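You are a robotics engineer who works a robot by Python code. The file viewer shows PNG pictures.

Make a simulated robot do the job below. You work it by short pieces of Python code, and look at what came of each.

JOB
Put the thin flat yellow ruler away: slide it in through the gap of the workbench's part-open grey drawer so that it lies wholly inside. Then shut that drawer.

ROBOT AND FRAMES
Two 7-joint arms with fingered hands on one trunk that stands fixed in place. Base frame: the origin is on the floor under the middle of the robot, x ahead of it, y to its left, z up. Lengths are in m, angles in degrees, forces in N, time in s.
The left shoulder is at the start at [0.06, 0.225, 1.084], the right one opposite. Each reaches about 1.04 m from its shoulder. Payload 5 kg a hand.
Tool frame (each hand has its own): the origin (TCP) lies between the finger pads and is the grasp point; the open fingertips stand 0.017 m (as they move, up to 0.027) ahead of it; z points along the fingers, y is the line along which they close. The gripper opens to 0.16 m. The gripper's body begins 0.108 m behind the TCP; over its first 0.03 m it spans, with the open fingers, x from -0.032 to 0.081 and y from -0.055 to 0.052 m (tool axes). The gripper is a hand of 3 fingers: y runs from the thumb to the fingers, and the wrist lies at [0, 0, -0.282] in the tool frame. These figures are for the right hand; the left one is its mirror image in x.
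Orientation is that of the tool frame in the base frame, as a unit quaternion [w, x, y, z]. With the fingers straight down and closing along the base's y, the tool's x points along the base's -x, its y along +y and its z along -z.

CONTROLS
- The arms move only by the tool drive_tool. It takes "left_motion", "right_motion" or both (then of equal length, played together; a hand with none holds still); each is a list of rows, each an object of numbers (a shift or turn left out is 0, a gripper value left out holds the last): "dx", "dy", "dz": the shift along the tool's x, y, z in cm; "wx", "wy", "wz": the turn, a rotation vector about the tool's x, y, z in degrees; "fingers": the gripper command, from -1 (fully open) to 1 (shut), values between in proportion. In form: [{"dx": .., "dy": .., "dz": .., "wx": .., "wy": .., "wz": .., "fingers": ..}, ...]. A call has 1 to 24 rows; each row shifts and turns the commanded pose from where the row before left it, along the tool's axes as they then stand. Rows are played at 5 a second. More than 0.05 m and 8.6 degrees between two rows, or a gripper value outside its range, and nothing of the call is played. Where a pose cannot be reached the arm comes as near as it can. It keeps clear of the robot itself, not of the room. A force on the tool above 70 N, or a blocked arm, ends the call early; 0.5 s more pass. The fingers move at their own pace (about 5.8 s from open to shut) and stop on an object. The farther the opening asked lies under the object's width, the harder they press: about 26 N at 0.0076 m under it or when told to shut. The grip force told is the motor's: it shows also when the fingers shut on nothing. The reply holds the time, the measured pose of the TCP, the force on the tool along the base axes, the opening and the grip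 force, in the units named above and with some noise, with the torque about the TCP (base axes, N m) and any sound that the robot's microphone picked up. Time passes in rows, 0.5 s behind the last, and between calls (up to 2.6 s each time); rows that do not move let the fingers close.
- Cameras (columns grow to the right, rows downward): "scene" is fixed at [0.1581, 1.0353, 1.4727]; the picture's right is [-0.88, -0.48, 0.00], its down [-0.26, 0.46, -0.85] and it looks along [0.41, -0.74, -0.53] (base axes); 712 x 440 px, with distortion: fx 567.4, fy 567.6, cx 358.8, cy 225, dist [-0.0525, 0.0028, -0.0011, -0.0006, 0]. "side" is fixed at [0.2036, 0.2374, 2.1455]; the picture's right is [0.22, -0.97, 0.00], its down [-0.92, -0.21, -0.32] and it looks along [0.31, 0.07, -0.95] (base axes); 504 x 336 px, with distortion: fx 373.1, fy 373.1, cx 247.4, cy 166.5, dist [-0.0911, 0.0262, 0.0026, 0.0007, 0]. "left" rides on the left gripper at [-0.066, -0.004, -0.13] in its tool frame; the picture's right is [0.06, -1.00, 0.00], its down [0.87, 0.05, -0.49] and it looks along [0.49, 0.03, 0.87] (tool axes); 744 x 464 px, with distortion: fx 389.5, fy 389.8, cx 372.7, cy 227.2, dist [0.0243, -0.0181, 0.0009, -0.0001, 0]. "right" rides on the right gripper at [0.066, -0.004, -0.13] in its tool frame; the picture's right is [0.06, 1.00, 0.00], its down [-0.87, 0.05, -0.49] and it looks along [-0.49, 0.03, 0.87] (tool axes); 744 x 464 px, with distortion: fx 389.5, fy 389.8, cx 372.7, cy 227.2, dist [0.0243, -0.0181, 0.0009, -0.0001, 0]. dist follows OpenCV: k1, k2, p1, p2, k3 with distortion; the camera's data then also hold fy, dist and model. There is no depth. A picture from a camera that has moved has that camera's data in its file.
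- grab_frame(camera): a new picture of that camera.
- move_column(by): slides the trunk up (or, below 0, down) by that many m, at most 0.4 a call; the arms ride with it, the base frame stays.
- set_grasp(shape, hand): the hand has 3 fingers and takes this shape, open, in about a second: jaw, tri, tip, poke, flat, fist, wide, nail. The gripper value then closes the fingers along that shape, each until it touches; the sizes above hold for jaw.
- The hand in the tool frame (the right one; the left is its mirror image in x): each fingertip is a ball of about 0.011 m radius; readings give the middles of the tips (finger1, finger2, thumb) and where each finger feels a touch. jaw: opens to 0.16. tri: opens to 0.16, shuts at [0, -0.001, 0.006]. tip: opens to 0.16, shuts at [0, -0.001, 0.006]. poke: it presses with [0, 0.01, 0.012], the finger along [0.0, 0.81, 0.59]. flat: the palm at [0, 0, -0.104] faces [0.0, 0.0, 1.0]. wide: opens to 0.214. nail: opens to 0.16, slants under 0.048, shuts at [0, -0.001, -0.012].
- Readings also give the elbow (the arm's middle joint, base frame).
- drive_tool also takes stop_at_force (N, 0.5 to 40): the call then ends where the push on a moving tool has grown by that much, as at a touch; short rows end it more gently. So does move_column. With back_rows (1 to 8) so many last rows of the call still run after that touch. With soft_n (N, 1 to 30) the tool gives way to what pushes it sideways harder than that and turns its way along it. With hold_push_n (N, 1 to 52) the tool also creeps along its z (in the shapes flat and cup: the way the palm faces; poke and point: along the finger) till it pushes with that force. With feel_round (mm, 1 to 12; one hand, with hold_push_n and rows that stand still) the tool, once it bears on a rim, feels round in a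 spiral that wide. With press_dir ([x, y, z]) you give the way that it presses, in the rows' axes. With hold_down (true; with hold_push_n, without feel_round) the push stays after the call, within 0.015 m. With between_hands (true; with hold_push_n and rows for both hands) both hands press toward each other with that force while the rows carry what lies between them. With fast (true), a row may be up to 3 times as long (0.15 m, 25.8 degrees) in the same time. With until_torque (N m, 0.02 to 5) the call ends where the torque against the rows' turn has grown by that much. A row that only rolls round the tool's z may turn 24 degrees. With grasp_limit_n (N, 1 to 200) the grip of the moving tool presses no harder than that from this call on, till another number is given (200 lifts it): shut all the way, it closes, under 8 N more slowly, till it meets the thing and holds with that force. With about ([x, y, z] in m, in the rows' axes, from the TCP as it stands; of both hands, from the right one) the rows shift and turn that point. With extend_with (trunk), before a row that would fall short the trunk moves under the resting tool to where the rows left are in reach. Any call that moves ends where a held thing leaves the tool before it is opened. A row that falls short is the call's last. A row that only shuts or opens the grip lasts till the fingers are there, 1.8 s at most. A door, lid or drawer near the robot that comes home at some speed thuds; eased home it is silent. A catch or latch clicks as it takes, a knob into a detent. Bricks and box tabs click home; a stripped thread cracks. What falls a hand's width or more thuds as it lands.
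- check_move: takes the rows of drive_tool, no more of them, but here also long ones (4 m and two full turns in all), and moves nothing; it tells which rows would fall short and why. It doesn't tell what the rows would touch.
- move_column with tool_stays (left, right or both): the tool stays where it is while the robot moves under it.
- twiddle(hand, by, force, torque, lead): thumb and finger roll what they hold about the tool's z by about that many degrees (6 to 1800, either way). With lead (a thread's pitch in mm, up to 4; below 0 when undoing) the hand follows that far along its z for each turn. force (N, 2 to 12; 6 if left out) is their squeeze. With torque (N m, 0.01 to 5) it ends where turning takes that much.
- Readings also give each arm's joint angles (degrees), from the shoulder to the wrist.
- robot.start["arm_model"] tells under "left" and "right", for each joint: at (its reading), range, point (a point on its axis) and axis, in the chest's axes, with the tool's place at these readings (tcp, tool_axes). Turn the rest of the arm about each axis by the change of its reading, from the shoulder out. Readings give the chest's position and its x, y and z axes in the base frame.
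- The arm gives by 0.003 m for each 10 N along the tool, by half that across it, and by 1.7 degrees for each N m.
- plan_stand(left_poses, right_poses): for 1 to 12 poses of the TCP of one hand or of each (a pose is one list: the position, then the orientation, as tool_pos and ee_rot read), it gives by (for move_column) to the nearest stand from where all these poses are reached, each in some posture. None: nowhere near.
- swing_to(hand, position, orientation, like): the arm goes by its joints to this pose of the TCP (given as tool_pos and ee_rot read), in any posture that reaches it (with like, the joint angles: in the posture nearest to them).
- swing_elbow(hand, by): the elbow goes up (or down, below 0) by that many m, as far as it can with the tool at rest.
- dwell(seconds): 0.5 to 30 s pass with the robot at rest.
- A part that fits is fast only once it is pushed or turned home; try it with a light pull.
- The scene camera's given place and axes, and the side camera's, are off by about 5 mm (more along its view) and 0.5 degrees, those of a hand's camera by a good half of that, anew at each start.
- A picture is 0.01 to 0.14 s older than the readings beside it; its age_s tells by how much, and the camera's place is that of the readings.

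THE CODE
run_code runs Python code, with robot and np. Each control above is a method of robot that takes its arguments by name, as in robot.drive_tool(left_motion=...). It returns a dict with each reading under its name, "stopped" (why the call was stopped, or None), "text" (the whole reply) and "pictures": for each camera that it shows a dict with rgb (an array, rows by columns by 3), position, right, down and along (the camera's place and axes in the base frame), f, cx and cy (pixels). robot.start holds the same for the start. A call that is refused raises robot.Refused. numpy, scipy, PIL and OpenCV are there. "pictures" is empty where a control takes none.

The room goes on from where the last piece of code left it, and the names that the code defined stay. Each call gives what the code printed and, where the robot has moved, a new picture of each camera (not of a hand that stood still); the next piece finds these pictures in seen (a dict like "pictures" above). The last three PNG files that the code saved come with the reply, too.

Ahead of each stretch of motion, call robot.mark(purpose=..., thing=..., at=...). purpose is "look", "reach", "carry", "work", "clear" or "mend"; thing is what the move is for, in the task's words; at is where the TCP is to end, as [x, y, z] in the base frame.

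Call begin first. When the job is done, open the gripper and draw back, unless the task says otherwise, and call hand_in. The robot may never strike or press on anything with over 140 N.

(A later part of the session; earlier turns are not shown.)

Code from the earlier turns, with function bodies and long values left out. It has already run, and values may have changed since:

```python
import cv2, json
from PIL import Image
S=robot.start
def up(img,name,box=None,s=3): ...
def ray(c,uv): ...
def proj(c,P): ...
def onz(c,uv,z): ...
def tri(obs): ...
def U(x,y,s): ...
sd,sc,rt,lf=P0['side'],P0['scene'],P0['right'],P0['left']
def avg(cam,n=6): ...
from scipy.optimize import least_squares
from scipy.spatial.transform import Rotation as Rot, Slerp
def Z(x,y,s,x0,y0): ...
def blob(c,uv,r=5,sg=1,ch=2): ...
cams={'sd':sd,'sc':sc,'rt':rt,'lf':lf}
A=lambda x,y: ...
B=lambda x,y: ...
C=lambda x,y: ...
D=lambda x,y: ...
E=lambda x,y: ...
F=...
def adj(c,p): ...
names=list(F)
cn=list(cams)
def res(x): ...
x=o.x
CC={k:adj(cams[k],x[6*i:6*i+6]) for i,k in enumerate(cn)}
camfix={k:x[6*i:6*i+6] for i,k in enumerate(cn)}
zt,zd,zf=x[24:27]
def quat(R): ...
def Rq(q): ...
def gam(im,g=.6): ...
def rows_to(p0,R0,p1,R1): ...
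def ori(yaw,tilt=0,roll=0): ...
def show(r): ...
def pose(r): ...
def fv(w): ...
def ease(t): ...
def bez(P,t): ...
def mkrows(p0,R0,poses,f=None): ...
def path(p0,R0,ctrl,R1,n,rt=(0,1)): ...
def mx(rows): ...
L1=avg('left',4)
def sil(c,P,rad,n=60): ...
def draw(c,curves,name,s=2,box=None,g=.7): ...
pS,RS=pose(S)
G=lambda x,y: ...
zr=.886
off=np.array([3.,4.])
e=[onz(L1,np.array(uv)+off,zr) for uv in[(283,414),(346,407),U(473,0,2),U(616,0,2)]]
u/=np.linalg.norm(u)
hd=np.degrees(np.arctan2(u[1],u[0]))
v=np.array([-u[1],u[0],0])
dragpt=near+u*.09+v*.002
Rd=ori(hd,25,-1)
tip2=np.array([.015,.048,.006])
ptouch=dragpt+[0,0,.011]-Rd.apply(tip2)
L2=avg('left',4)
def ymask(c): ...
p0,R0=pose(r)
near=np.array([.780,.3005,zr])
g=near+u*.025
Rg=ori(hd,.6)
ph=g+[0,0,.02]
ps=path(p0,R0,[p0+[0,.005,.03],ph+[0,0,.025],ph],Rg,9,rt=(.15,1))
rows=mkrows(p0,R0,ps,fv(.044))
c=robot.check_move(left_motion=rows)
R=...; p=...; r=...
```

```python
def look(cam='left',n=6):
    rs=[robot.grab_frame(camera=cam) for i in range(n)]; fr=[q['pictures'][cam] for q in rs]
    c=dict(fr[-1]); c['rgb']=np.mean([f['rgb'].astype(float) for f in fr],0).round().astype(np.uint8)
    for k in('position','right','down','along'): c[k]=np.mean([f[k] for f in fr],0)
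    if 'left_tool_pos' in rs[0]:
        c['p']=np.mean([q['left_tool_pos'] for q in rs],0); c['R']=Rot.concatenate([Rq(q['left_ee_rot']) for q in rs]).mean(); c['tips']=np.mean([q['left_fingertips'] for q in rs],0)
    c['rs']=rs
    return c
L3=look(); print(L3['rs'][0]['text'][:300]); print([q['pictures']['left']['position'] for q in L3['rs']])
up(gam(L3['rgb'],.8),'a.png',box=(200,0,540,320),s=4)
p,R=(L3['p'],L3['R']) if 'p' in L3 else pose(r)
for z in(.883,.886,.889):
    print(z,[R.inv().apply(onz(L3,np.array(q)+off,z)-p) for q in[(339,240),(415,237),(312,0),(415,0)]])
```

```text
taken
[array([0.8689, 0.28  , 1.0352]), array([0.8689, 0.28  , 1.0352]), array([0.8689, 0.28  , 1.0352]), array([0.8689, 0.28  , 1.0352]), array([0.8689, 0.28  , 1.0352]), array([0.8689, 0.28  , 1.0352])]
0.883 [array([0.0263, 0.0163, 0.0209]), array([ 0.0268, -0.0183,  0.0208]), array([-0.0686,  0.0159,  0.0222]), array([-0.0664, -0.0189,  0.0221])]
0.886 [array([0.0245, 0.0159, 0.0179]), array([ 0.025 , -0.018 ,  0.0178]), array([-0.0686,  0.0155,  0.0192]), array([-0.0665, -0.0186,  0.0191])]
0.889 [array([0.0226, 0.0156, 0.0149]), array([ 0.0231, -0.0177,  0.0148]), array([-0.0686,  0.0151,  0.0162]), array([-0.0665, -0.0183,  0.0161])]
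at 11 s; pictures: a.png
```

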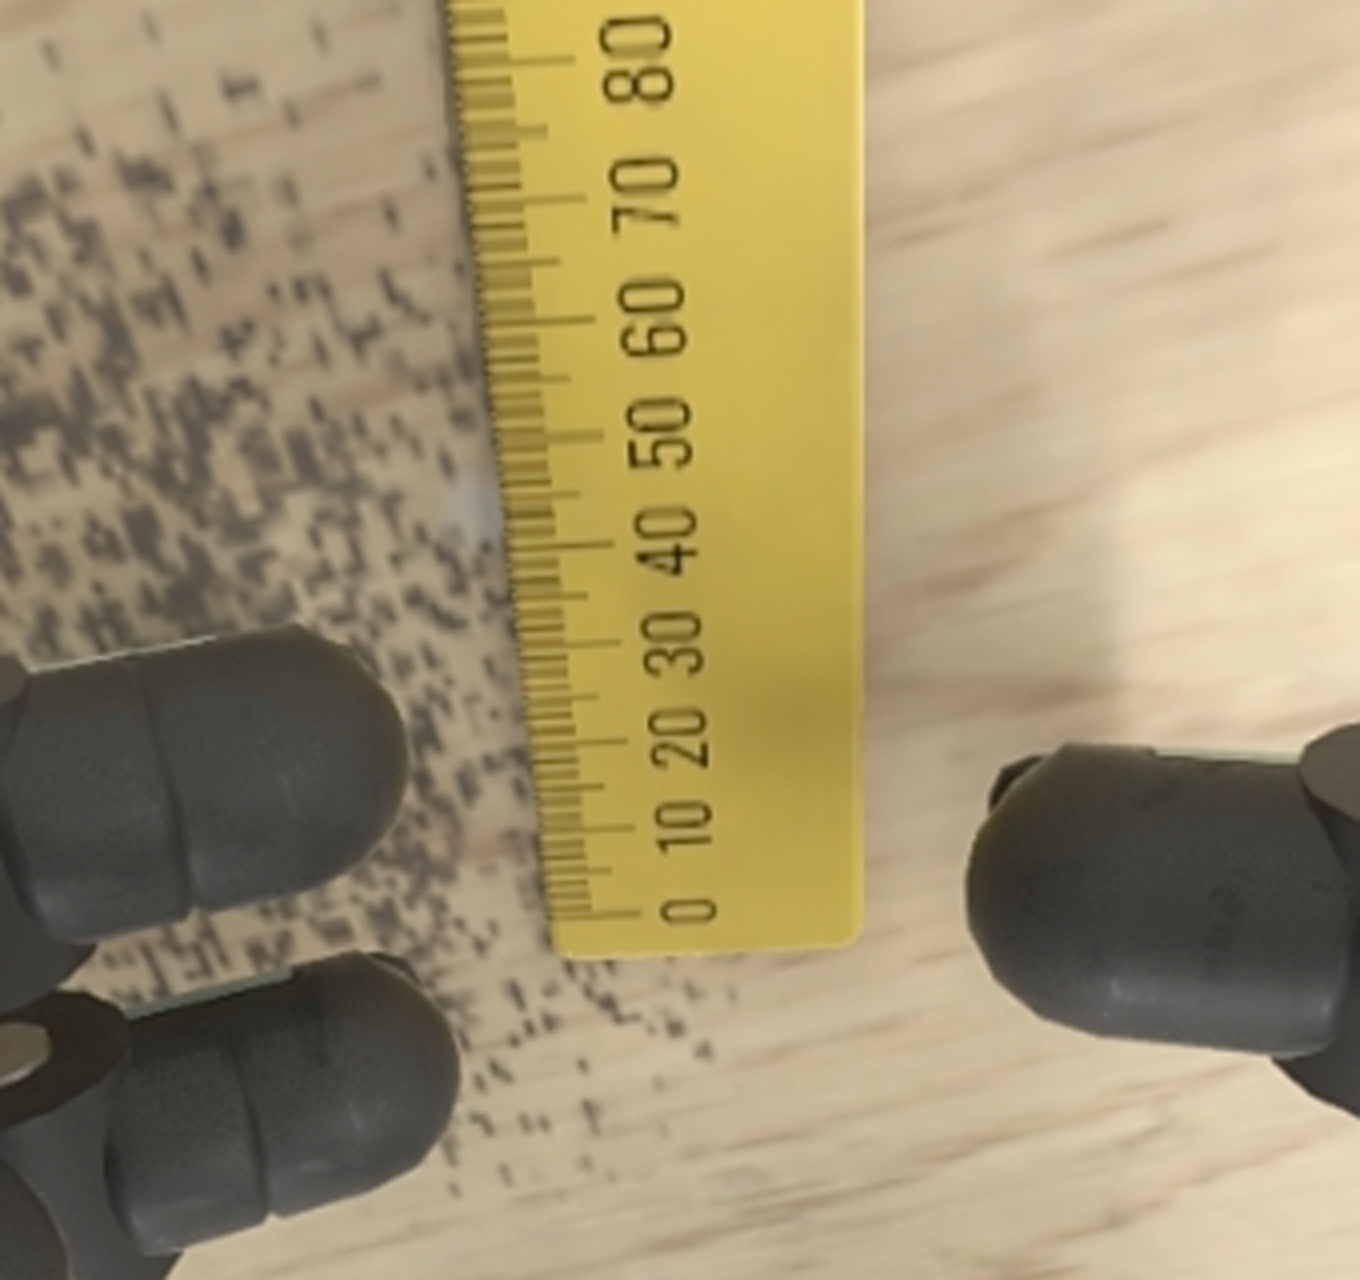

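```python
robot.mark(purpose='reach',thing='yellow ruler',at=[0.805,0.296,0.885])
r=robot.drive_tool(left_motion=[dict(dz=.4,wy=.2),dict(dz=.4,wy=.2),dict(dz=.3),dict(dz=.2)]+[dict(dz=.12)]*13,stop_at_force=3); show(r)
p,R=pose(r); print(p+R.apply(np.array(r['left_fingertips'])))
```

```text
t: 15.4
left_tool_pos: [0.807, 0.2952, 0.8777]
left_ee_rot: [0.004, 0.095, 0.995, 0.005]
left_ft_force: [0.2, -0.6, 1.0]
left_moment: [-0.01, 0.03, 0.01]
left_gripper_width: 0.0425
left_grip_force: 0.0
left_shape: nail
left_fingertips: [[-0.0147, 0.0322, -0.0115], [0.0144, 0.0319, -0.0129], [-0.0002, -0.0341, -0.0136]]
left_touch: [-, [0.0208, 0.0256, -0.001], -]
left_joint angles: [1.9, 69.0, -4.4, 29.5, -45.7, 96.1, 49.2]
left_elbow: [0.4491, 0.2767, 1.1808]
left joints allow a turn about the tool's z of: [220.0, -130.0]
trunk travel left (down, up): [-0.472, 0.118]
chest position: [0.0001, -0.0, 1.0857]
stopped in row 17 (left hand): the force on the tool changed by as much as was asked; the commanded pose now lies on the row's line, as far along as the tool got
[[0.8274 0.3239 0.8896]
 [0.7988 0.3291 0.8908]
 [0.8006 0.2616 0.8909]]
at 15 s; pictures: scene, left, side
```

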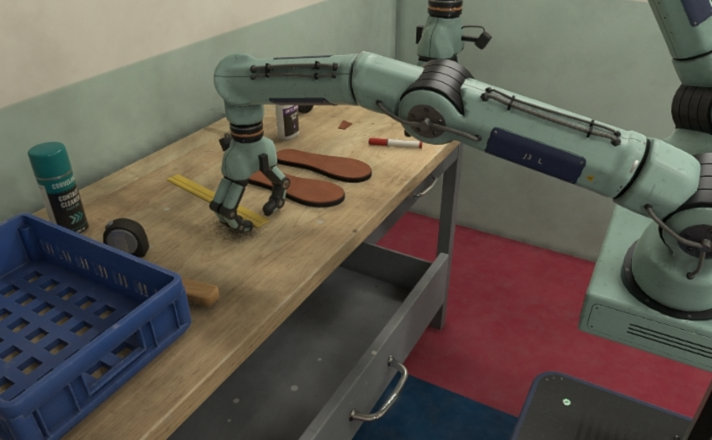

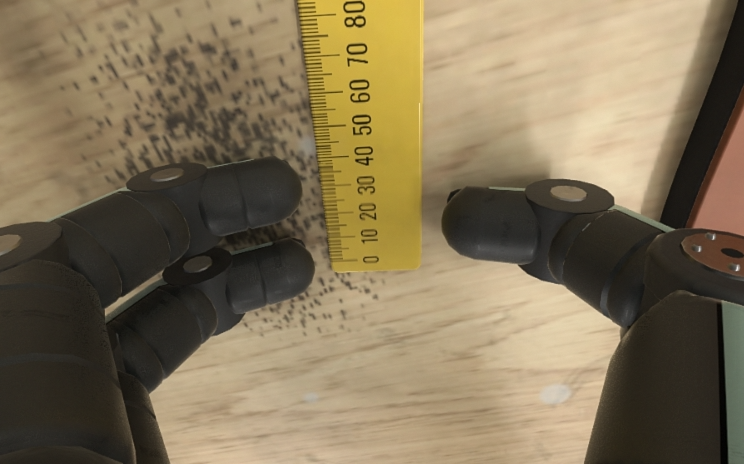

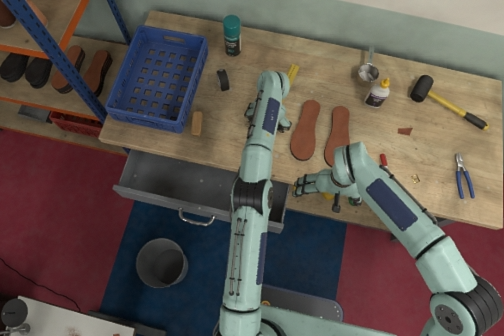

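```python
robot.mark(purpose='reach',thing='yellow ruler',at=[0.807,0.295,0.877])
r=robot.drive_tool(left_motion=[dict(dz=0)]*3+[dict(fingers=1)]+[dict(dz=0)]*3,hold_push_n=3,grasp_limit_n=5); show(r)
up(gam(look(n=3)['rgb'],.7),'a.png',box=(200,60,540,340),s=4)
```

```text
t: 17.9
left_tool_pos: [0.807, 0.2953, 0.8774]
left_ee_rot: [0.005, 0.095, 0.995, 0.004]
left_ft_force: [-0.8, -0.3, 3.4]
left_mean force: [0.02, -0.1, 2.83]
left_moment: [-0.04, 0.0, -0.01]
left_gripper_width: 0.0255
left_grip_force: 5.2
left_shape: nail
left_fingertips: [[-0.014, 0.0219, -0.0112], [0.0149, 0.0224, -0.0127], [0.0003, -0.0273, -0.0139]]
left_touch: [[-0.0144, 0.0146, -0.0027], [0.0158, 0.0157, -0.0027], [-0.0005, -0.0194, -0.0018]]
left_joint angles: [2.0, 69.0, -4.3, 29.6, -45.6, 95.9, 49.3]
left_elbow: [0.4484, 0.2757, 1.1817]
left joints allow a turn about the tool's z of: [220.0, -130.0]
trunk travel left (down, up): [-0.472, 0.118]
chest position: [-0.0001, -0.0001, 1.0858]
at 18 s; pictures: scene, left, side, a.png
```

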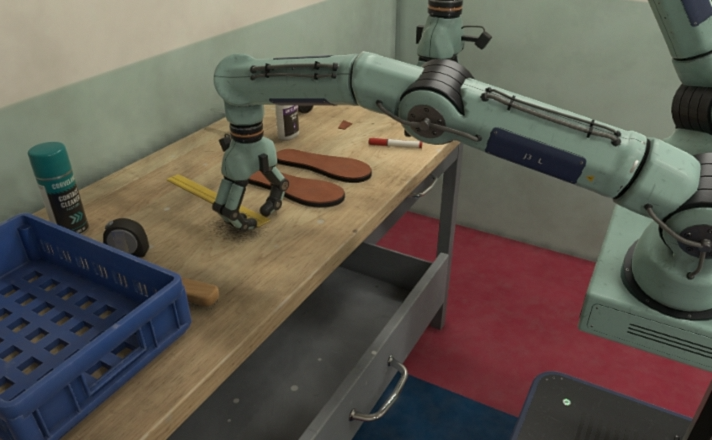

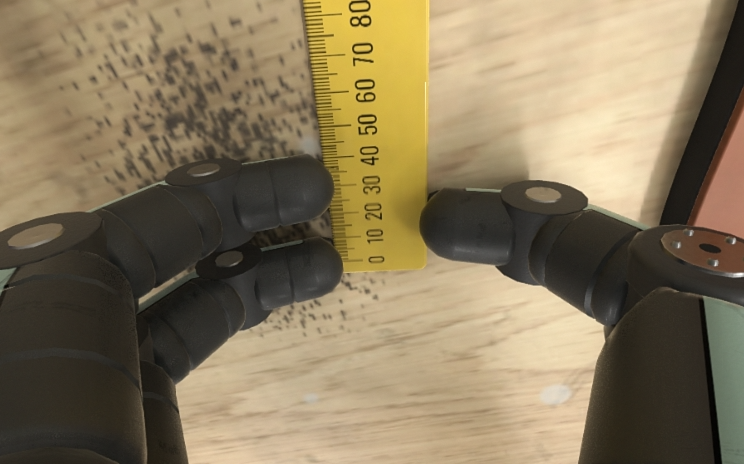

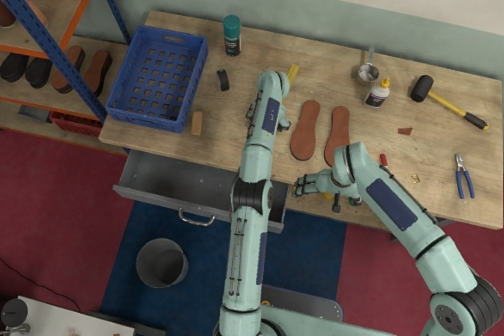

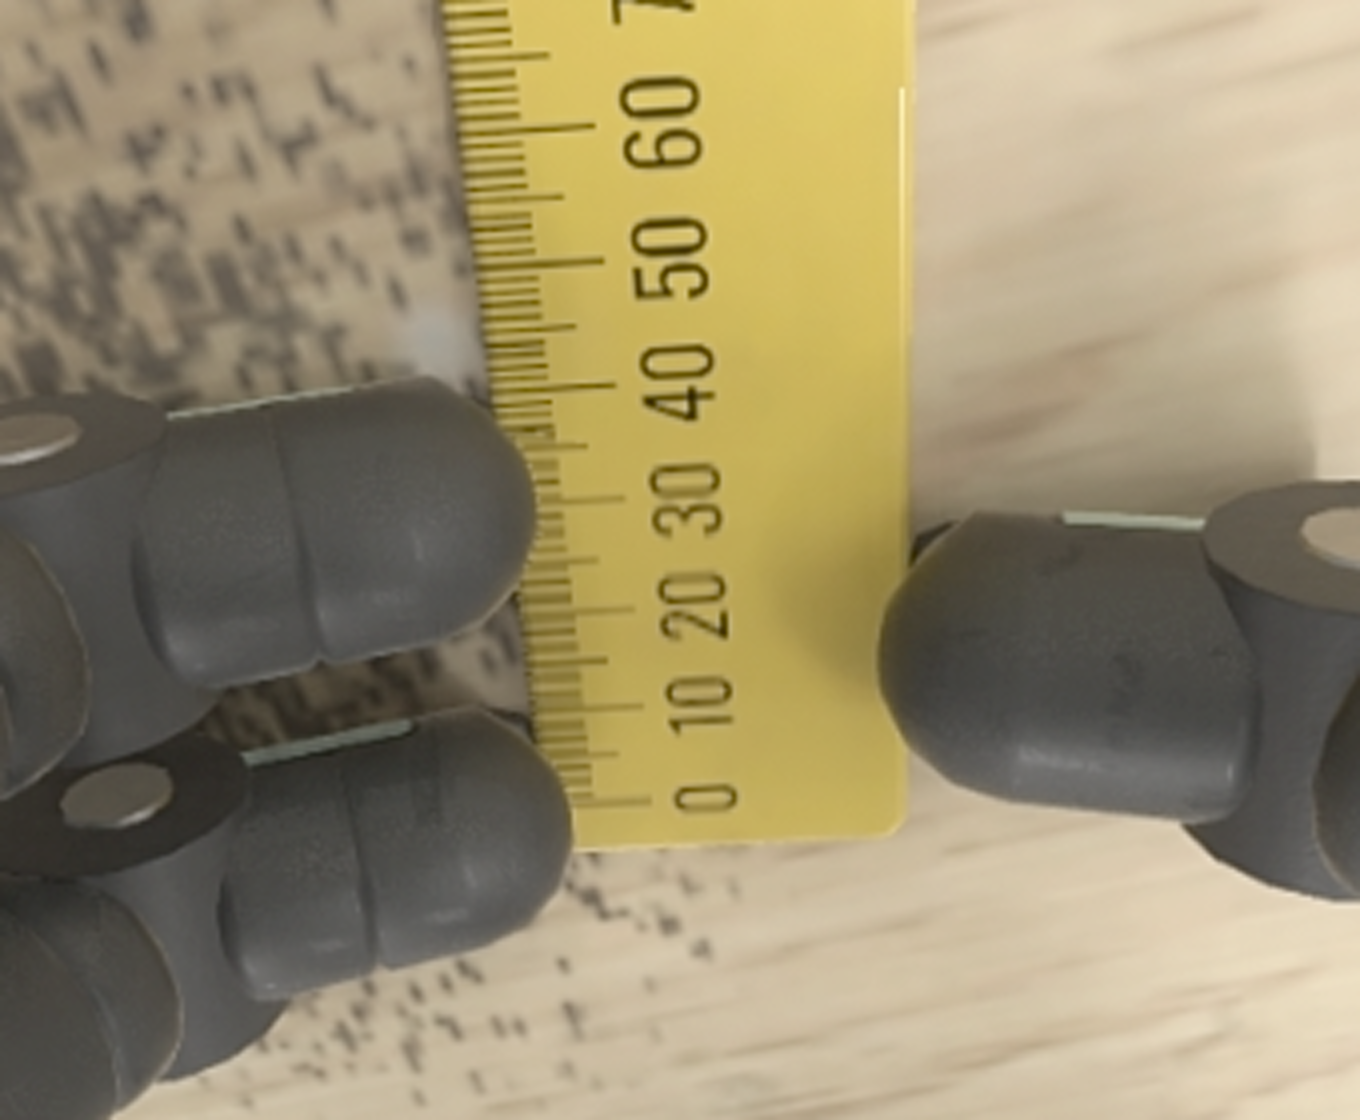

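```python
SCg=look('scene',4); Lg=look('left',3); rg=r
p0,R0=pose(r)
robot.mark(purpose='carry',thing='yellow ruler',at=[0.78,0.30,0.897])
rows=[dict(dz=0,fingers=1),dict(dz=0),dict(dz=-.4,dx=.1),dict(dz=-.6,dx=.6),dict(dz=-.6,dx=1.0),dict(dz=-.4,dx=.8)]
r=robot.drive_tool(left_motion=rows,grasp_limit_n=12); show(r)
SCh=look('scene',4); Lh=look('left',3)
up(np.vstack([gam(SCg['rgb'],.8)[160:245,155:305],gam(SCh['rgb'],.8)[160:245,155:305]]),'b.png',s=7)
up(gam(Lh['rgb'],.7),'a.png',box=(200,60,540,340),s=4)
```

```text
t: 19.5
left_tool_pos: [0.7803, 0.3002, 0.8963]
left_ee_rot: [0.005, 0.095, 0.995, 0.005]
left_ft_force: [0.2, -0.1, -0.6]
left_moment: [-0.01, 0.02, 0.03]
left_gripper_width: 0.0239
left_grip_force: 11.7
left_shape: nail
left_fingertips: [[-0.014, 0.0219, -0.0112], [0.0149, 0.0224, -0.0127], [-0.0001, -0.0269, -0.0131]]
left_touch: [[-0.0147, 0.0147, -0.0019], [0.016, 0.0153, -0.0016], [-0.0009, -0.0191, -0.0004]]
left_joint angles: [1.6, 60.1, -3.6, 45.0, -43.8, 87.9, 54.8]
left_elbow: [0.4287, 0.2954, 1.2341]
left joints allow a turn about the tool's z of: [230.0, -130.0]
trunk travel left (down, up): [-0.472, 0.118]
chest position: [0.0, -0.0, 1.0857]
at 20 s; pictures: scene, left, side, b.png, a.png
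```

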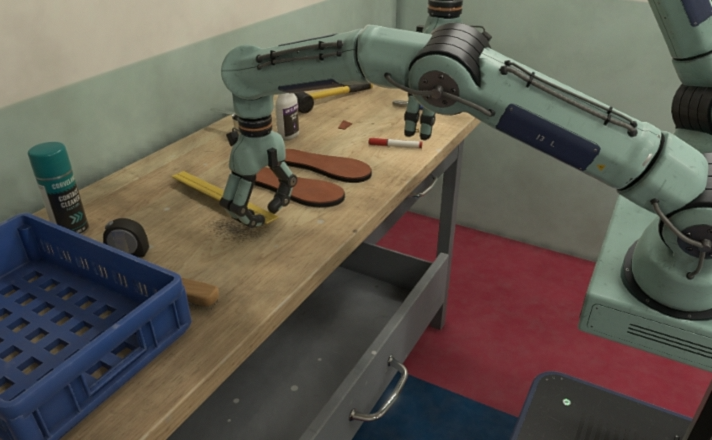

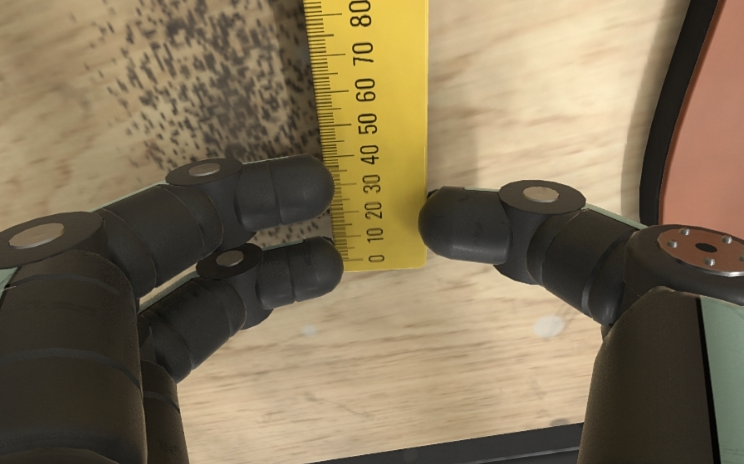

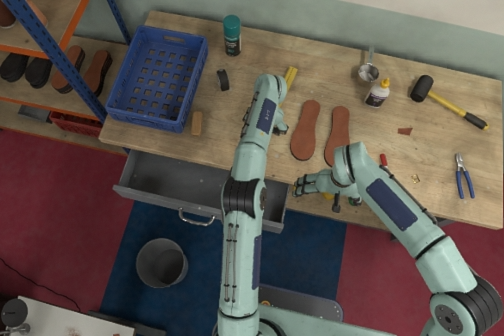

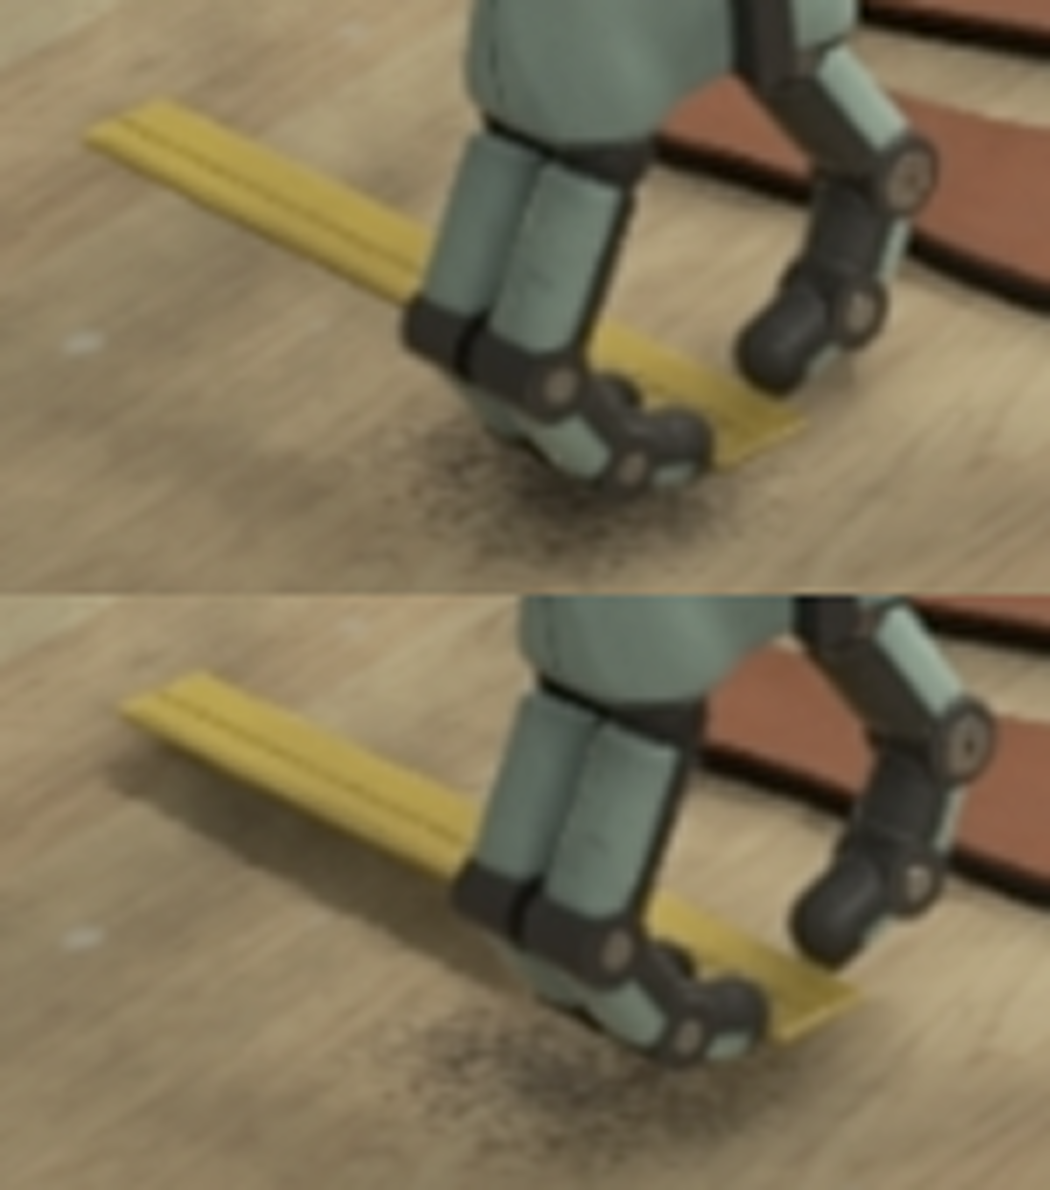

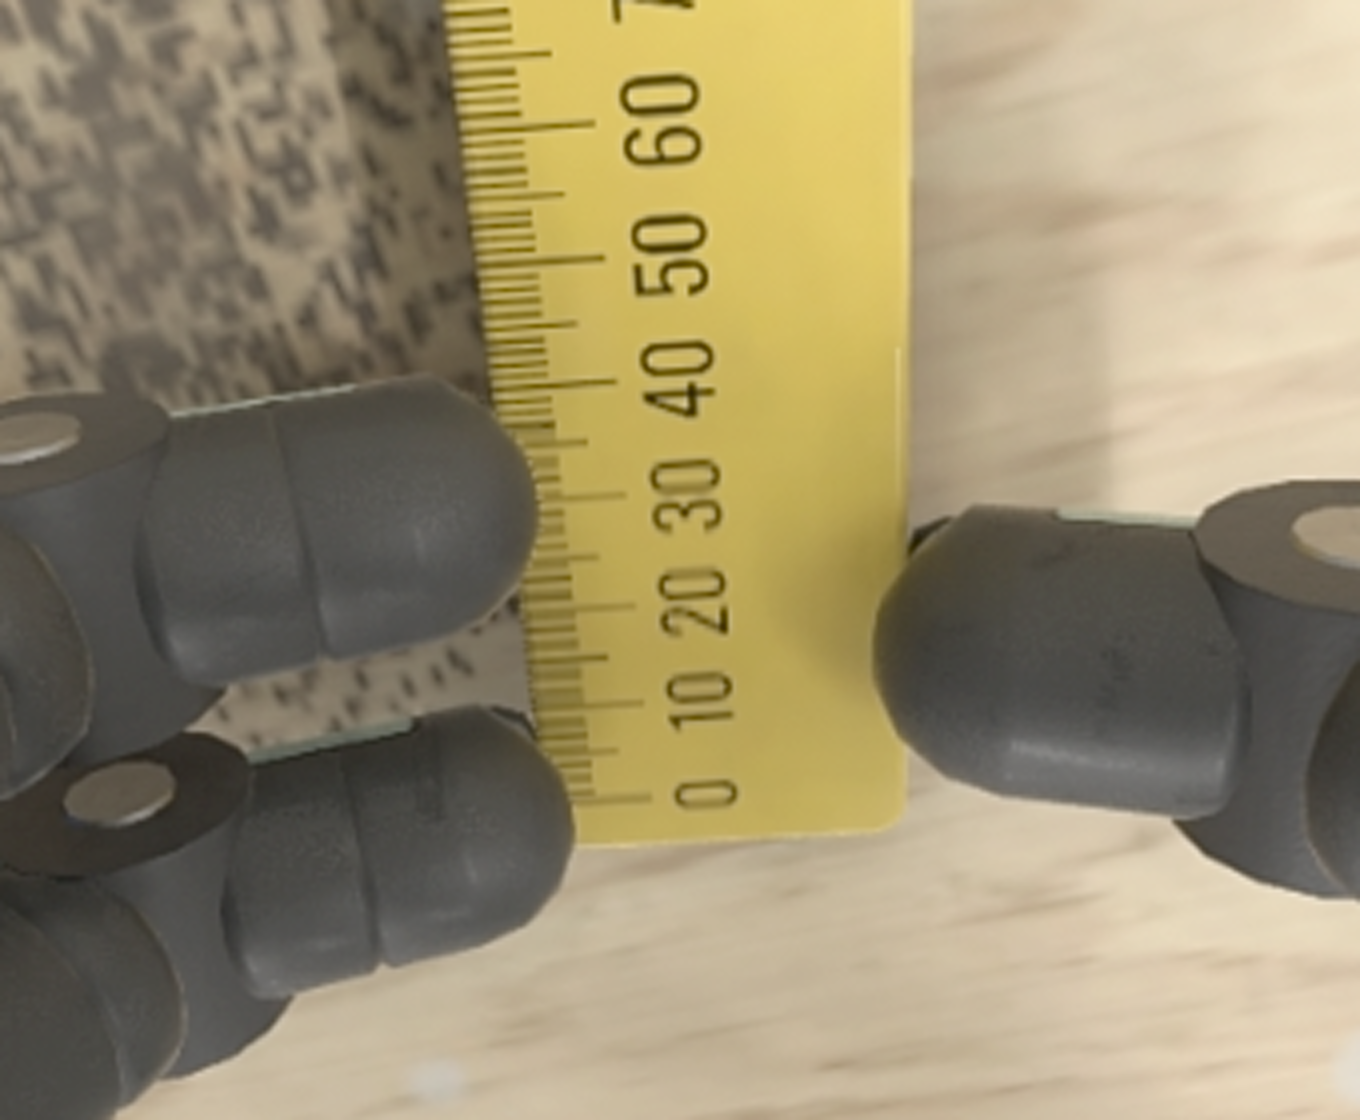

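```python
ph_,Rh_=pose(r); rh=r
def onplane_tool(c,uv,xt,p,R):
    o,d=ray(c,uv); o=R.inv().apply(o-p); d=R.inv().apply(d); return o+d*(xt-o[0])/d[0]
H=lambda x,y:Z(x,y-595,7,155,160)
sch=adj(SCh,camfix['sc'])
for n,luv,suv,xs in[('fPIP',(34,237),H(617,943),(.027,.029,.031)),('fDIP',(204,170),H(687,1037),(.026,.028,.030)),('tPIP',(706,247),H(965,742),(.014,.016,.018)),('tDIP',(541,195),H(916,882),(.012,.014,.016))]:
    for xx in xs: print(n,xx,onplane_tool(Lh,np.array(luv)+off,-xx,ph_,Rh_),onplane_tool(sch,suv,xx,ph_,Rh_))
print('fPIP rim',[onplane_tool(Lh,np.array(q)+off,-.029,ph_,Rh_) for q in[(89,222),(50,214),(30,261)]])
print('tPIP rim',[onplane_tool(Lh,np.array(q)+off,-.016,ph_,Rh_) for q in[(628,241),(680,224),(720,274)]])
up(gam(Lh['rgb'],.6),'a.png',s=2)
up(gam(SCh['rgb'],.7),'b.png',box=(200,80,330,240),s=7)
```

```text
fPIP 0.027 [-0.027   0.0702 -0.059 ] [ 0.027   0.0711 -0.0588]
fPIP 0.029 [-0.029   0.0664 -0.0627] [ 0.029   0.0726 -0.0602]
fPIP 0.031 [-0.031   0.0627 -0.0663] [ 0.031   0.0741 -0.0616]
fDIP 0.026 [-0.026   0.048  -0.0221] [ 0.026   0.0511 -0.0208]
fDIP 0.028 [-0.028   0.0455 -0.0275] [ 0.028   0.0526 -0.0223]
fDIP 0.03 [-0.03    0.0429 -0.0329] [ 0.03    0.0542 -0.0239]
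tPIP 0.014 [-0.014  -0.0748 -0.0566] [ 0.014  -0.0653 -0.0585]
tPIP 0.016 [-0.016  -0.0721 -0.0594] [ 0.016  -0.0634 -0.06  ]
tPIP 0.018 [-0.018  -0.0693 -0.0622] [ 0.018  -0.0616 -0.0614]
tDIP 0.012 [-0.012  -0.0519 -0.0226] [ 0.012  -0.0455 -0.0213]
tDIP 0.014 [-0.014  -0.0501 -0.0266] [ 0.014  -0.0437 -0.0228]
tDIP 0.016 [-0.016  -0.0483 -0.0305] [ 0.016  -0.0419 -0.0243]
fPIP rim [array([-0.029 ,  0.0585, -0.0574]), array([-0.029 ,  0.0706, -0.0524]), array([-0.029 ,  0.0604, -0.0715])]
tPIP rim [array([-0.016 , -0.0579, -0.0557]), array([-0.016 , -0.0732, -0.0496]), array([-0.016 , -0.068 , -0.0686])]
at 20 s; pictures: a.png, b.png
```

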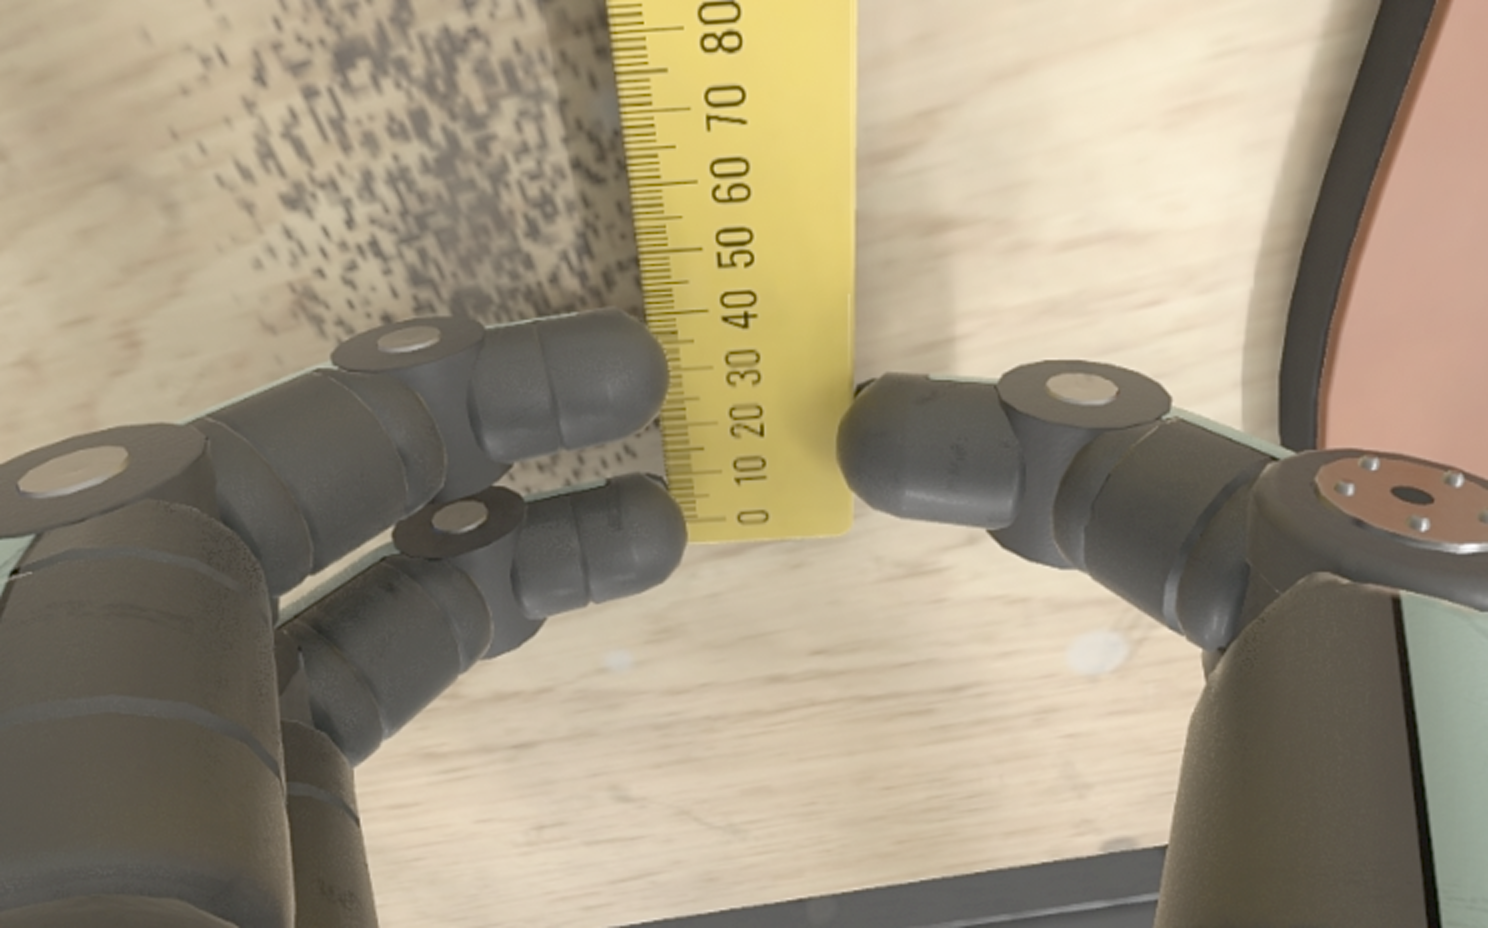

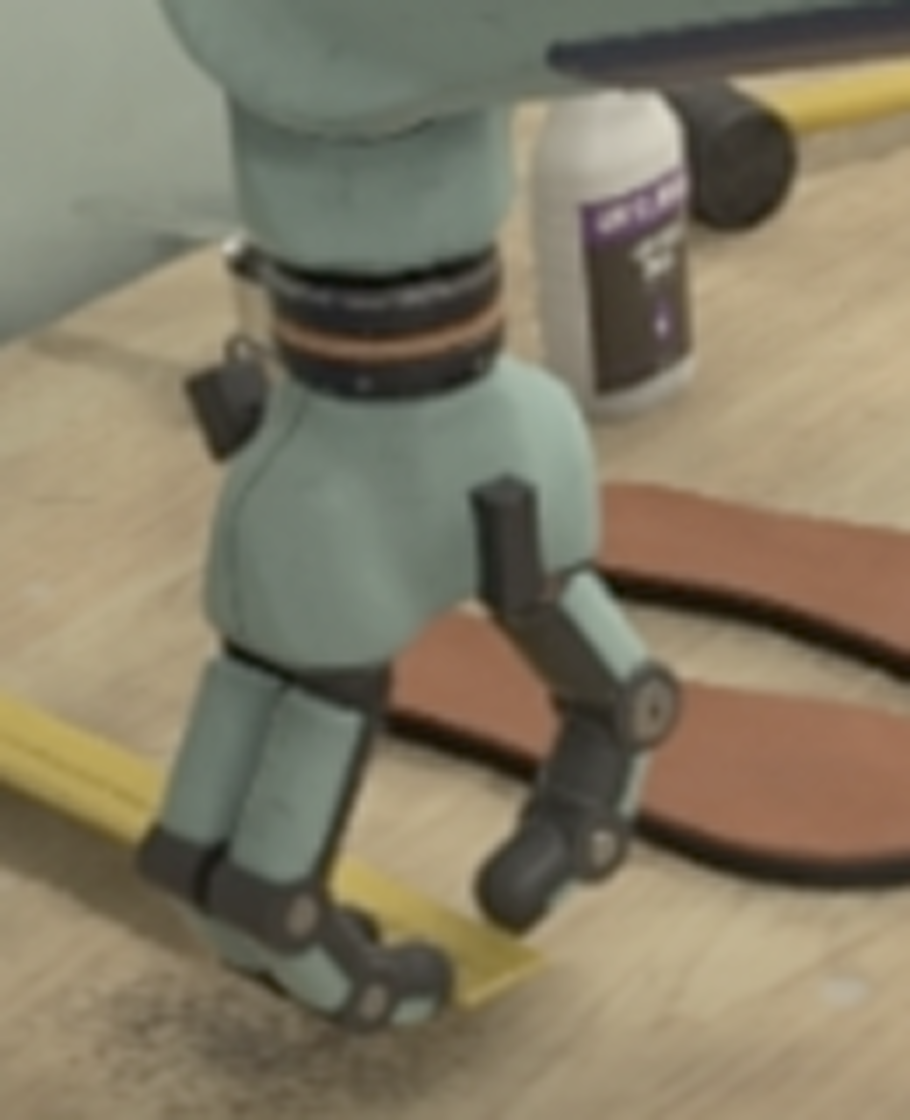

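```python
def cyl_x(x0,x1,y,z,rad,n=20):
    t=np.linspace(0,2*np.pi,n,endpoint=False)
    return np.array([[xx,y+rad*np.cos(a),z+rad*np.sin(a)] for xx in(x0,x1) for a in t])
def chain(js,hw):
    out=[]
    for a,b in zip(js[:-1],js[1:]):
        for t in np.linspace(0,1,7): q=np.array(a)*(1-t)+np.array(b)*t; out.append(cyl_x(-hw,hw,*q))
    return np.vstack(out)
def boxpts(c,ax,h,n=6):
    t=np.linspace(-1,1,n); P=np.array([[a,b,d] for a in t for b in t for d in t if sorted([abs(a),abs(b),abs(d)])[1]==1])
    return np.array(c)+(P*h)@np.array(ax)
def handpts(dw=0):
    f=chain([(.022+dw,-.012,.011),(.048+dw,-.022,.0115),(.069+dw*.6,-.060,.0125),(.04,-.115,.015)],.028)
    t=chain([(-.027-dw,-.013,.012),(-.051-dw,-.023,.012),(-.070-dw*.6,-.060,.0135),(-.04,-.115,.016)],.016)
    palm=boxpts([0,0,-.137],np.eye(3),[.035,.057,.03],9)
    cax=np.array([[.06,-1,0],[.87,.05,-.49],[.49,.03,.87]])
    cam=boxpts(np.array([-.066,-.004,-.13])-cax[2]*.013,cax,[.015,.012,.013])
    a=np.linspace(0,2*np.pi,24)
    wr=np.array([[rad*np.cos(b),rad*np.sin(b),z] for z,rad in[(-.17,.037),(-.2,.037),(-.22,.044),(-.25,.046)] for b in a])
    return dict(f=f,t=t,palm=palm,cam=cam,wr=wr)
HP=handpts()
def dots(c,P,name,s,box,g=.7):
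    im=cv2.resize(gam(c['rgb'],g),None,fx=s,fy=s,interpolation=cv2.INTER_CUBIC)
    for q in proj(c,P): cv2.circle(im,tuple(int(v) for v in np.round((q+.5)*s-.5)),1,(255,0,0),-1)
    Image.fromarray(im[box[1]*s:box[3]*s,box[0]*s:box[2]*s]).save(name)
dots(sch,ph_+Rh_.apply(np.vstack(list(HP.values()))),'a.png',7,(200,80,330,240))
pR,RR=np.array(S['right_tool_pos']),Rq(S['right_ee_rot'])
Q=np.vstack([HP['palm'],HP['cam'],HP['wr']])
dots(CC['sc'],np.vstack([pS+RS.apply(Q),pR+RR.apply(Q*[-1,1,1])]),'b.png',5,(230,0,510,200))
print('bench edge by hand cam',[onz(Lh,np.array(q)+off,.878) for q in[U(620,925,2),U(1160,846,2)]])
print('front inner edge',[onz(Lh,np.array(q)+off,zf) for q in[U(960,925,2),U(1155,897,2)]])
o_,d_=ray(CC['sc'],E(400,480)); print('bench underside',o_+d_*(.611-o_[0])/d_[0])
```

```text
bench edge by hand cam [array([0.5998, 0.3882, 0.878 ]), array([0.6015, 0.2178, 0.878 ])]
front inner edge [array([0.4969, 0.2794, 0.8351]), array([0.4987, 0.2009, 0.8351])]
bench underside [0.611  0.4039 0.8407]
at 20 s; pictures: a.png, b.png
```

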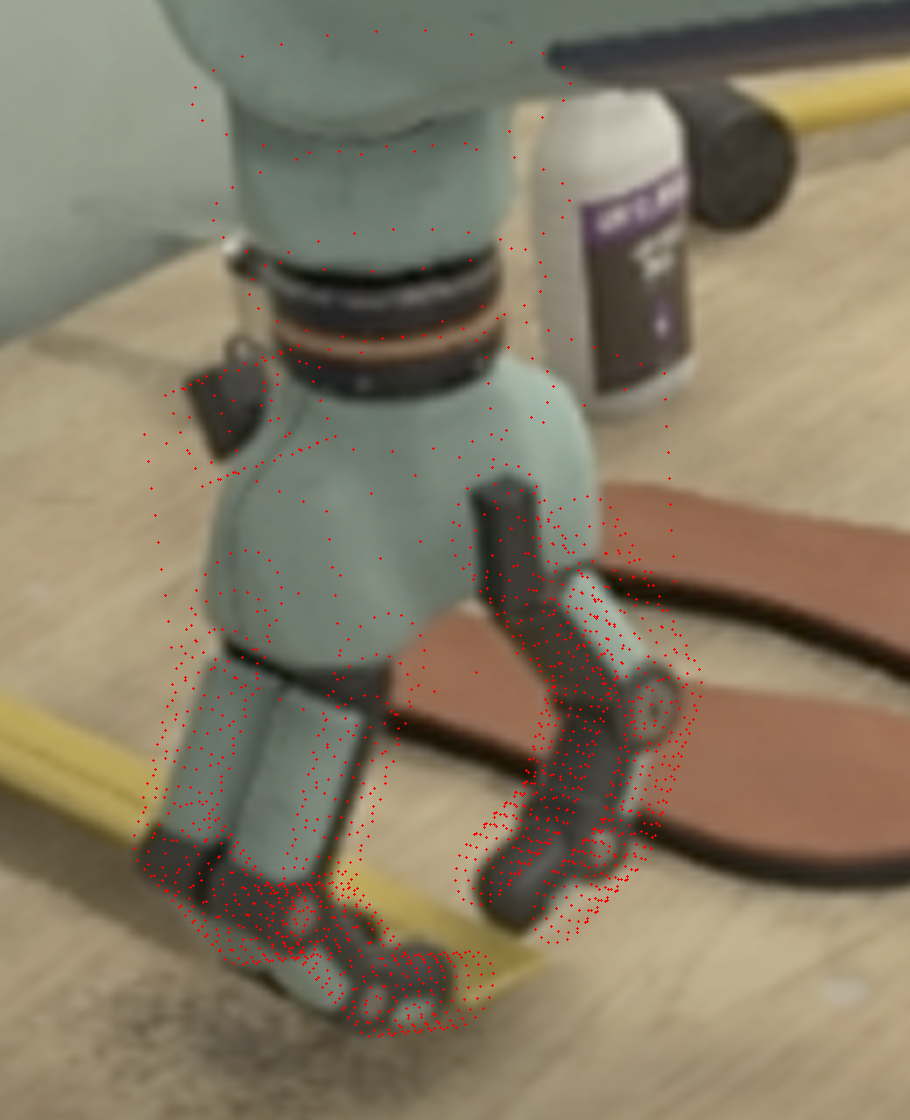

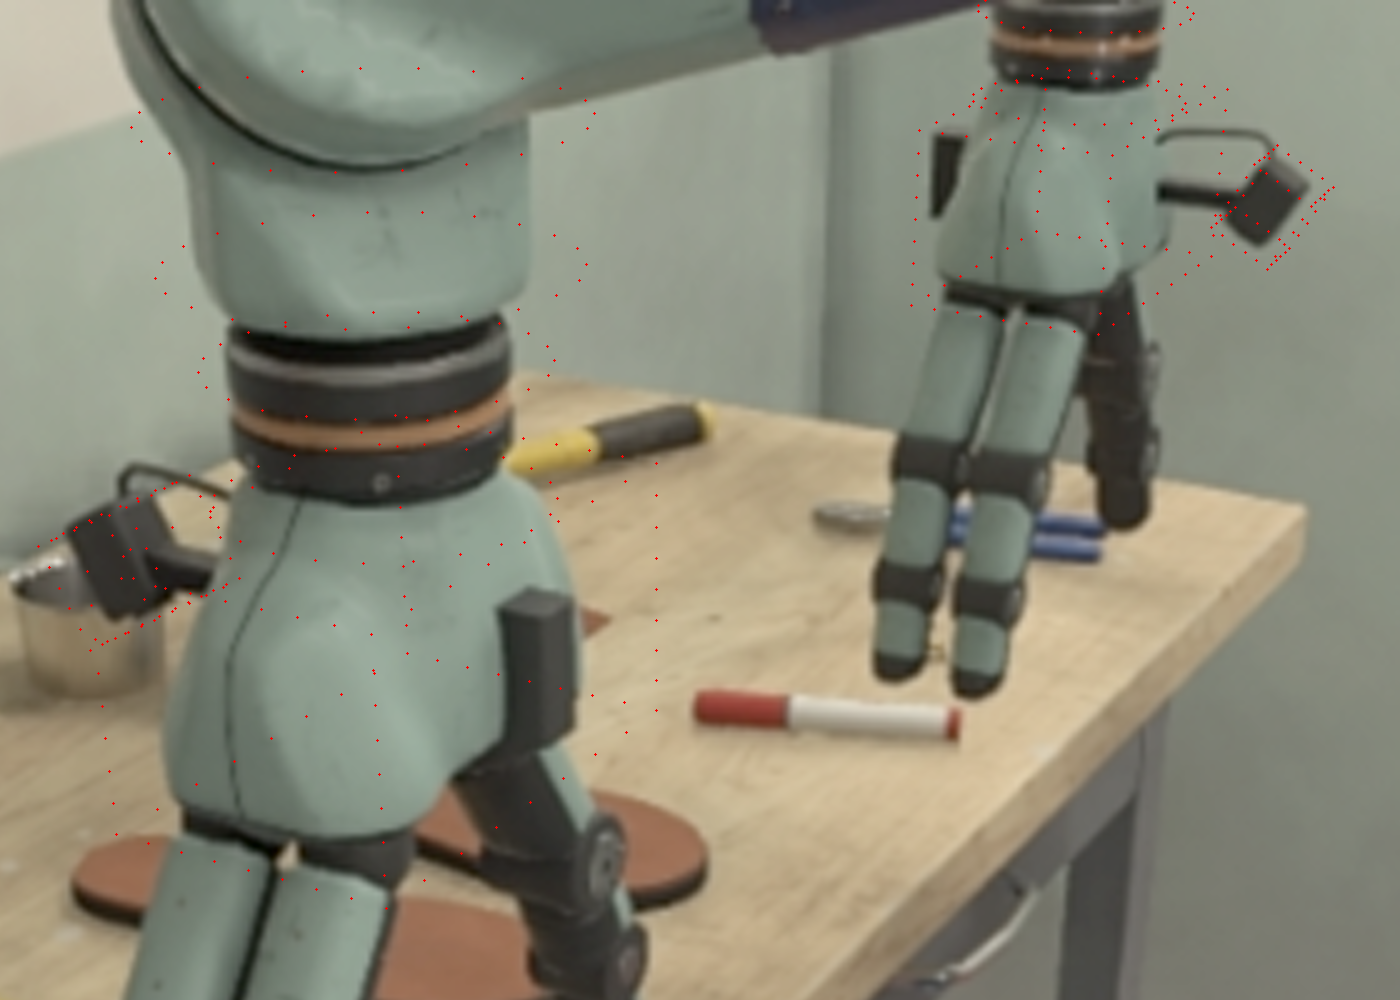

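```python
def adjL(c,p):
    M=np.array([c['right'],c['down'],c['along']]).T
    return adj(c,np.concatenate([M@p[:3],M@p[3:]]))
LC={'lf':lf,'L1':L1,'L2':L2,'L3':L3,'Lg':Lg,'Lh':Lh}
F['s1'][1]['L1']=blob(L1,(89,28),20)
F['s2'][1].update(L1=blob(L1,(436,101),20),L2=blob(L2,(436,75),22))
F['s5'][1].update(L3=blob(L3,(536,353),20),Lg=blob(Lg,(554,394),20),Lh=blob(Lh,(548,326),20))
F['knot'][1].update(Lh=(559.5,422.5))
F['rnl'][1].update(L1=(282,415),L2=(250,434),L3=(338.5,240))
F['rnr'][1].update(L1=(347,407),L2=(324,429),L3=(415,236.5))
print({n:F[n][1] for n in('s1','s2','s5')})
x0=np.concatenate([x[:18],np.zeros(6),x[24:]])
def res2(x):
    r=[];cc={}
    for i,k in enumerate(cn):
        p=x[6*i:6*i+6]; s=1 if k in('sd','sc') else .55
        r+=list(p[:3]/(.004*s))+list(p[3:]/(np.radians(.4)*s))
        if k!='lf': cc[k]=adj(cams[k],p)
    for k,c in LC.items(): cc[k]=adjL(c,x[18:24])
    zz={'T':x[24],'R':x[24]+.002,'D':x[25],'F':x[26]}; r.append((x[24]-.878)/.001)
    for j,n in enumerate(names):
        P=x[27+3*j:30+3*j]
        if F[n][0]: r.append((P[2]-zz[F[n][0]])/.0005)
        for k,v_ in F[n][1].items(): r+=list((proj(cc[k],P)[0]-v_)/(1.3 if k in LC else .4))
    return np.array(r)
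o=least_squares(res2,x0,x_scale=.01); x2=o.x
print(o.cost,x2[:24].reshape(4,6),x2[24:27]); zt,zd,zf=x2[24:27]
PT={n:x2[27+3*j:30+3*j] for j,n in enumerate(names)}
for n in names: print(n,PT[n])
camfix={k:x2[6*i:6*i+6] for i,k in enumerate(cn)}
CC={k:adj(cams[k],camfix[k]) for k in cn[:3]}; fixL=lambda c:adjL(c,camfix['lf']); CC['lf']=fixL(lf)
print('bench edge',[onz(CC['rt'],U(*p,2),zt) for p in[(800,397),(1440,432)]],[onz(CC['sc'],E(*p),zt) for p in[(0,780),(400,385)]],[onz(fixL(Lh),q,zt) for q in[U(620,925,2),U(1160,846,2)]])
print('front top',[onz(CC['lf'],U(*p,2),zf) for p in[(247,268),(257,301),(1480,192),(1480,224)]])
print('floor corners',[onz(CC['lf'],U(*p,2),zd) for p in[(356,206),(1395,141)]])
print('handle',tri([(CC['sd'],D(665,651)),(CC['lf'],U(880,303,2)),(CC['sc'],E(825,975))]))
up(gam(lf['rgb'],.9),'a.png',box=(90,40,380,170),s=5)
```

```text
{'s1': {'sd': (263.8125, 78.8125), 'sc': (166.35, 208.55), 'rt': (550.4285714285714, 455.0), 'L1': (np.float64(88.03115464225509), np.float64(27.710880652113605))}, 's2': {'sd': (298.4375, 103.9375), 'sc': (243.55, 186.45), 'rt': (452.14285714285717, 414.8571428571429), 'L1': (np.float64(435.3270987195734), np.float64(102.33570773062972)), 'L2': (np.float64(432.84244741873806), np.float64(76.60619502868069))}, 's5': {'sd': (276.4375, 155.6875), 'sc': (320.0, 220.8), 'rt': (526.25, 277.25), 'L3': (np.float64(534.9854618165307), np.float64(353.0377818137366)), 'Lg': (np.float64(554.2112533307177), np.float64(393.9196622693018)), 'Lh': (np.float64(546.1874417626018), np.float64(325.97796747723106))}}
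33.40996161649781 [[-0.0016  0.0009  0.0009 -0.0031 -0.0058 -0.0015]
 [ 0.0014 -0.0002 -0.0011  0.003  -0.001   0.0046]
 [-0.0017  0.0002  0.0019  0.0009  0.002   0.0004]
 [ 0.0001 -0.001   0.0049  0.0012 -0.0011 -0.0001]] [0.8796 0.7254 0.8366]
s1 [0.9991 0.3497 0.8796]
s2 [0.9203 0.1961 0.8795]
s3 [0.9873 0.1578 0.8797]
s4 [0.9772 0.1148 0.8796]
s5 [0.6932 0.2372 0.8796]
knot [0.617  0.2339 0.8793]
rfl [1.0955 0.2544 0.8815]
rfr [1.09   0.2236 0.8818]
rnl [0.7868 0.3175 0.8822]
rnr [0.7803 0.2844 0.8821]
d1 [0.5824 0.5074 0.7254]
d2 [0.5805 0.4295 0.7253]
d3 [0.5885 0.1928 0.7255]
fs [0.4517 0.4668 0.8366]
fr [0.4496 0.1625 0.8365]
hl [0.4459 0.546  0.7795]
hr [0.4457 0.4171 0.7782]
bench edge [array([0.6111, 0.0971, 0.8796]), array([0.6103, 0.4008, 0.8796])] [array([0.6099, 0.6122, 0.8796]), array([0.6121, 0.3989, 0.8796])] [array([0.614 , 0.3845, 0.8796]), array([0.6153, 0.223 , 0.8796])]
front top [array([0.4641, 0.7994, 0.8366]), array([0.4475, 0.8006, 0.8366]), array([0.4638, 0.2094, 0.8366]), array([0.4486, 0.2037, 0.8366])]
floor corners [array([0.4705, 0.7924, 0.7254]), array([0.469 , 0.1722, 0.7254])]
handle (array([0.4063, 0.4792, 0.7768]), [0.0013, 0.0007, 0.0007])
at 20 s; pictures: a.png
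```

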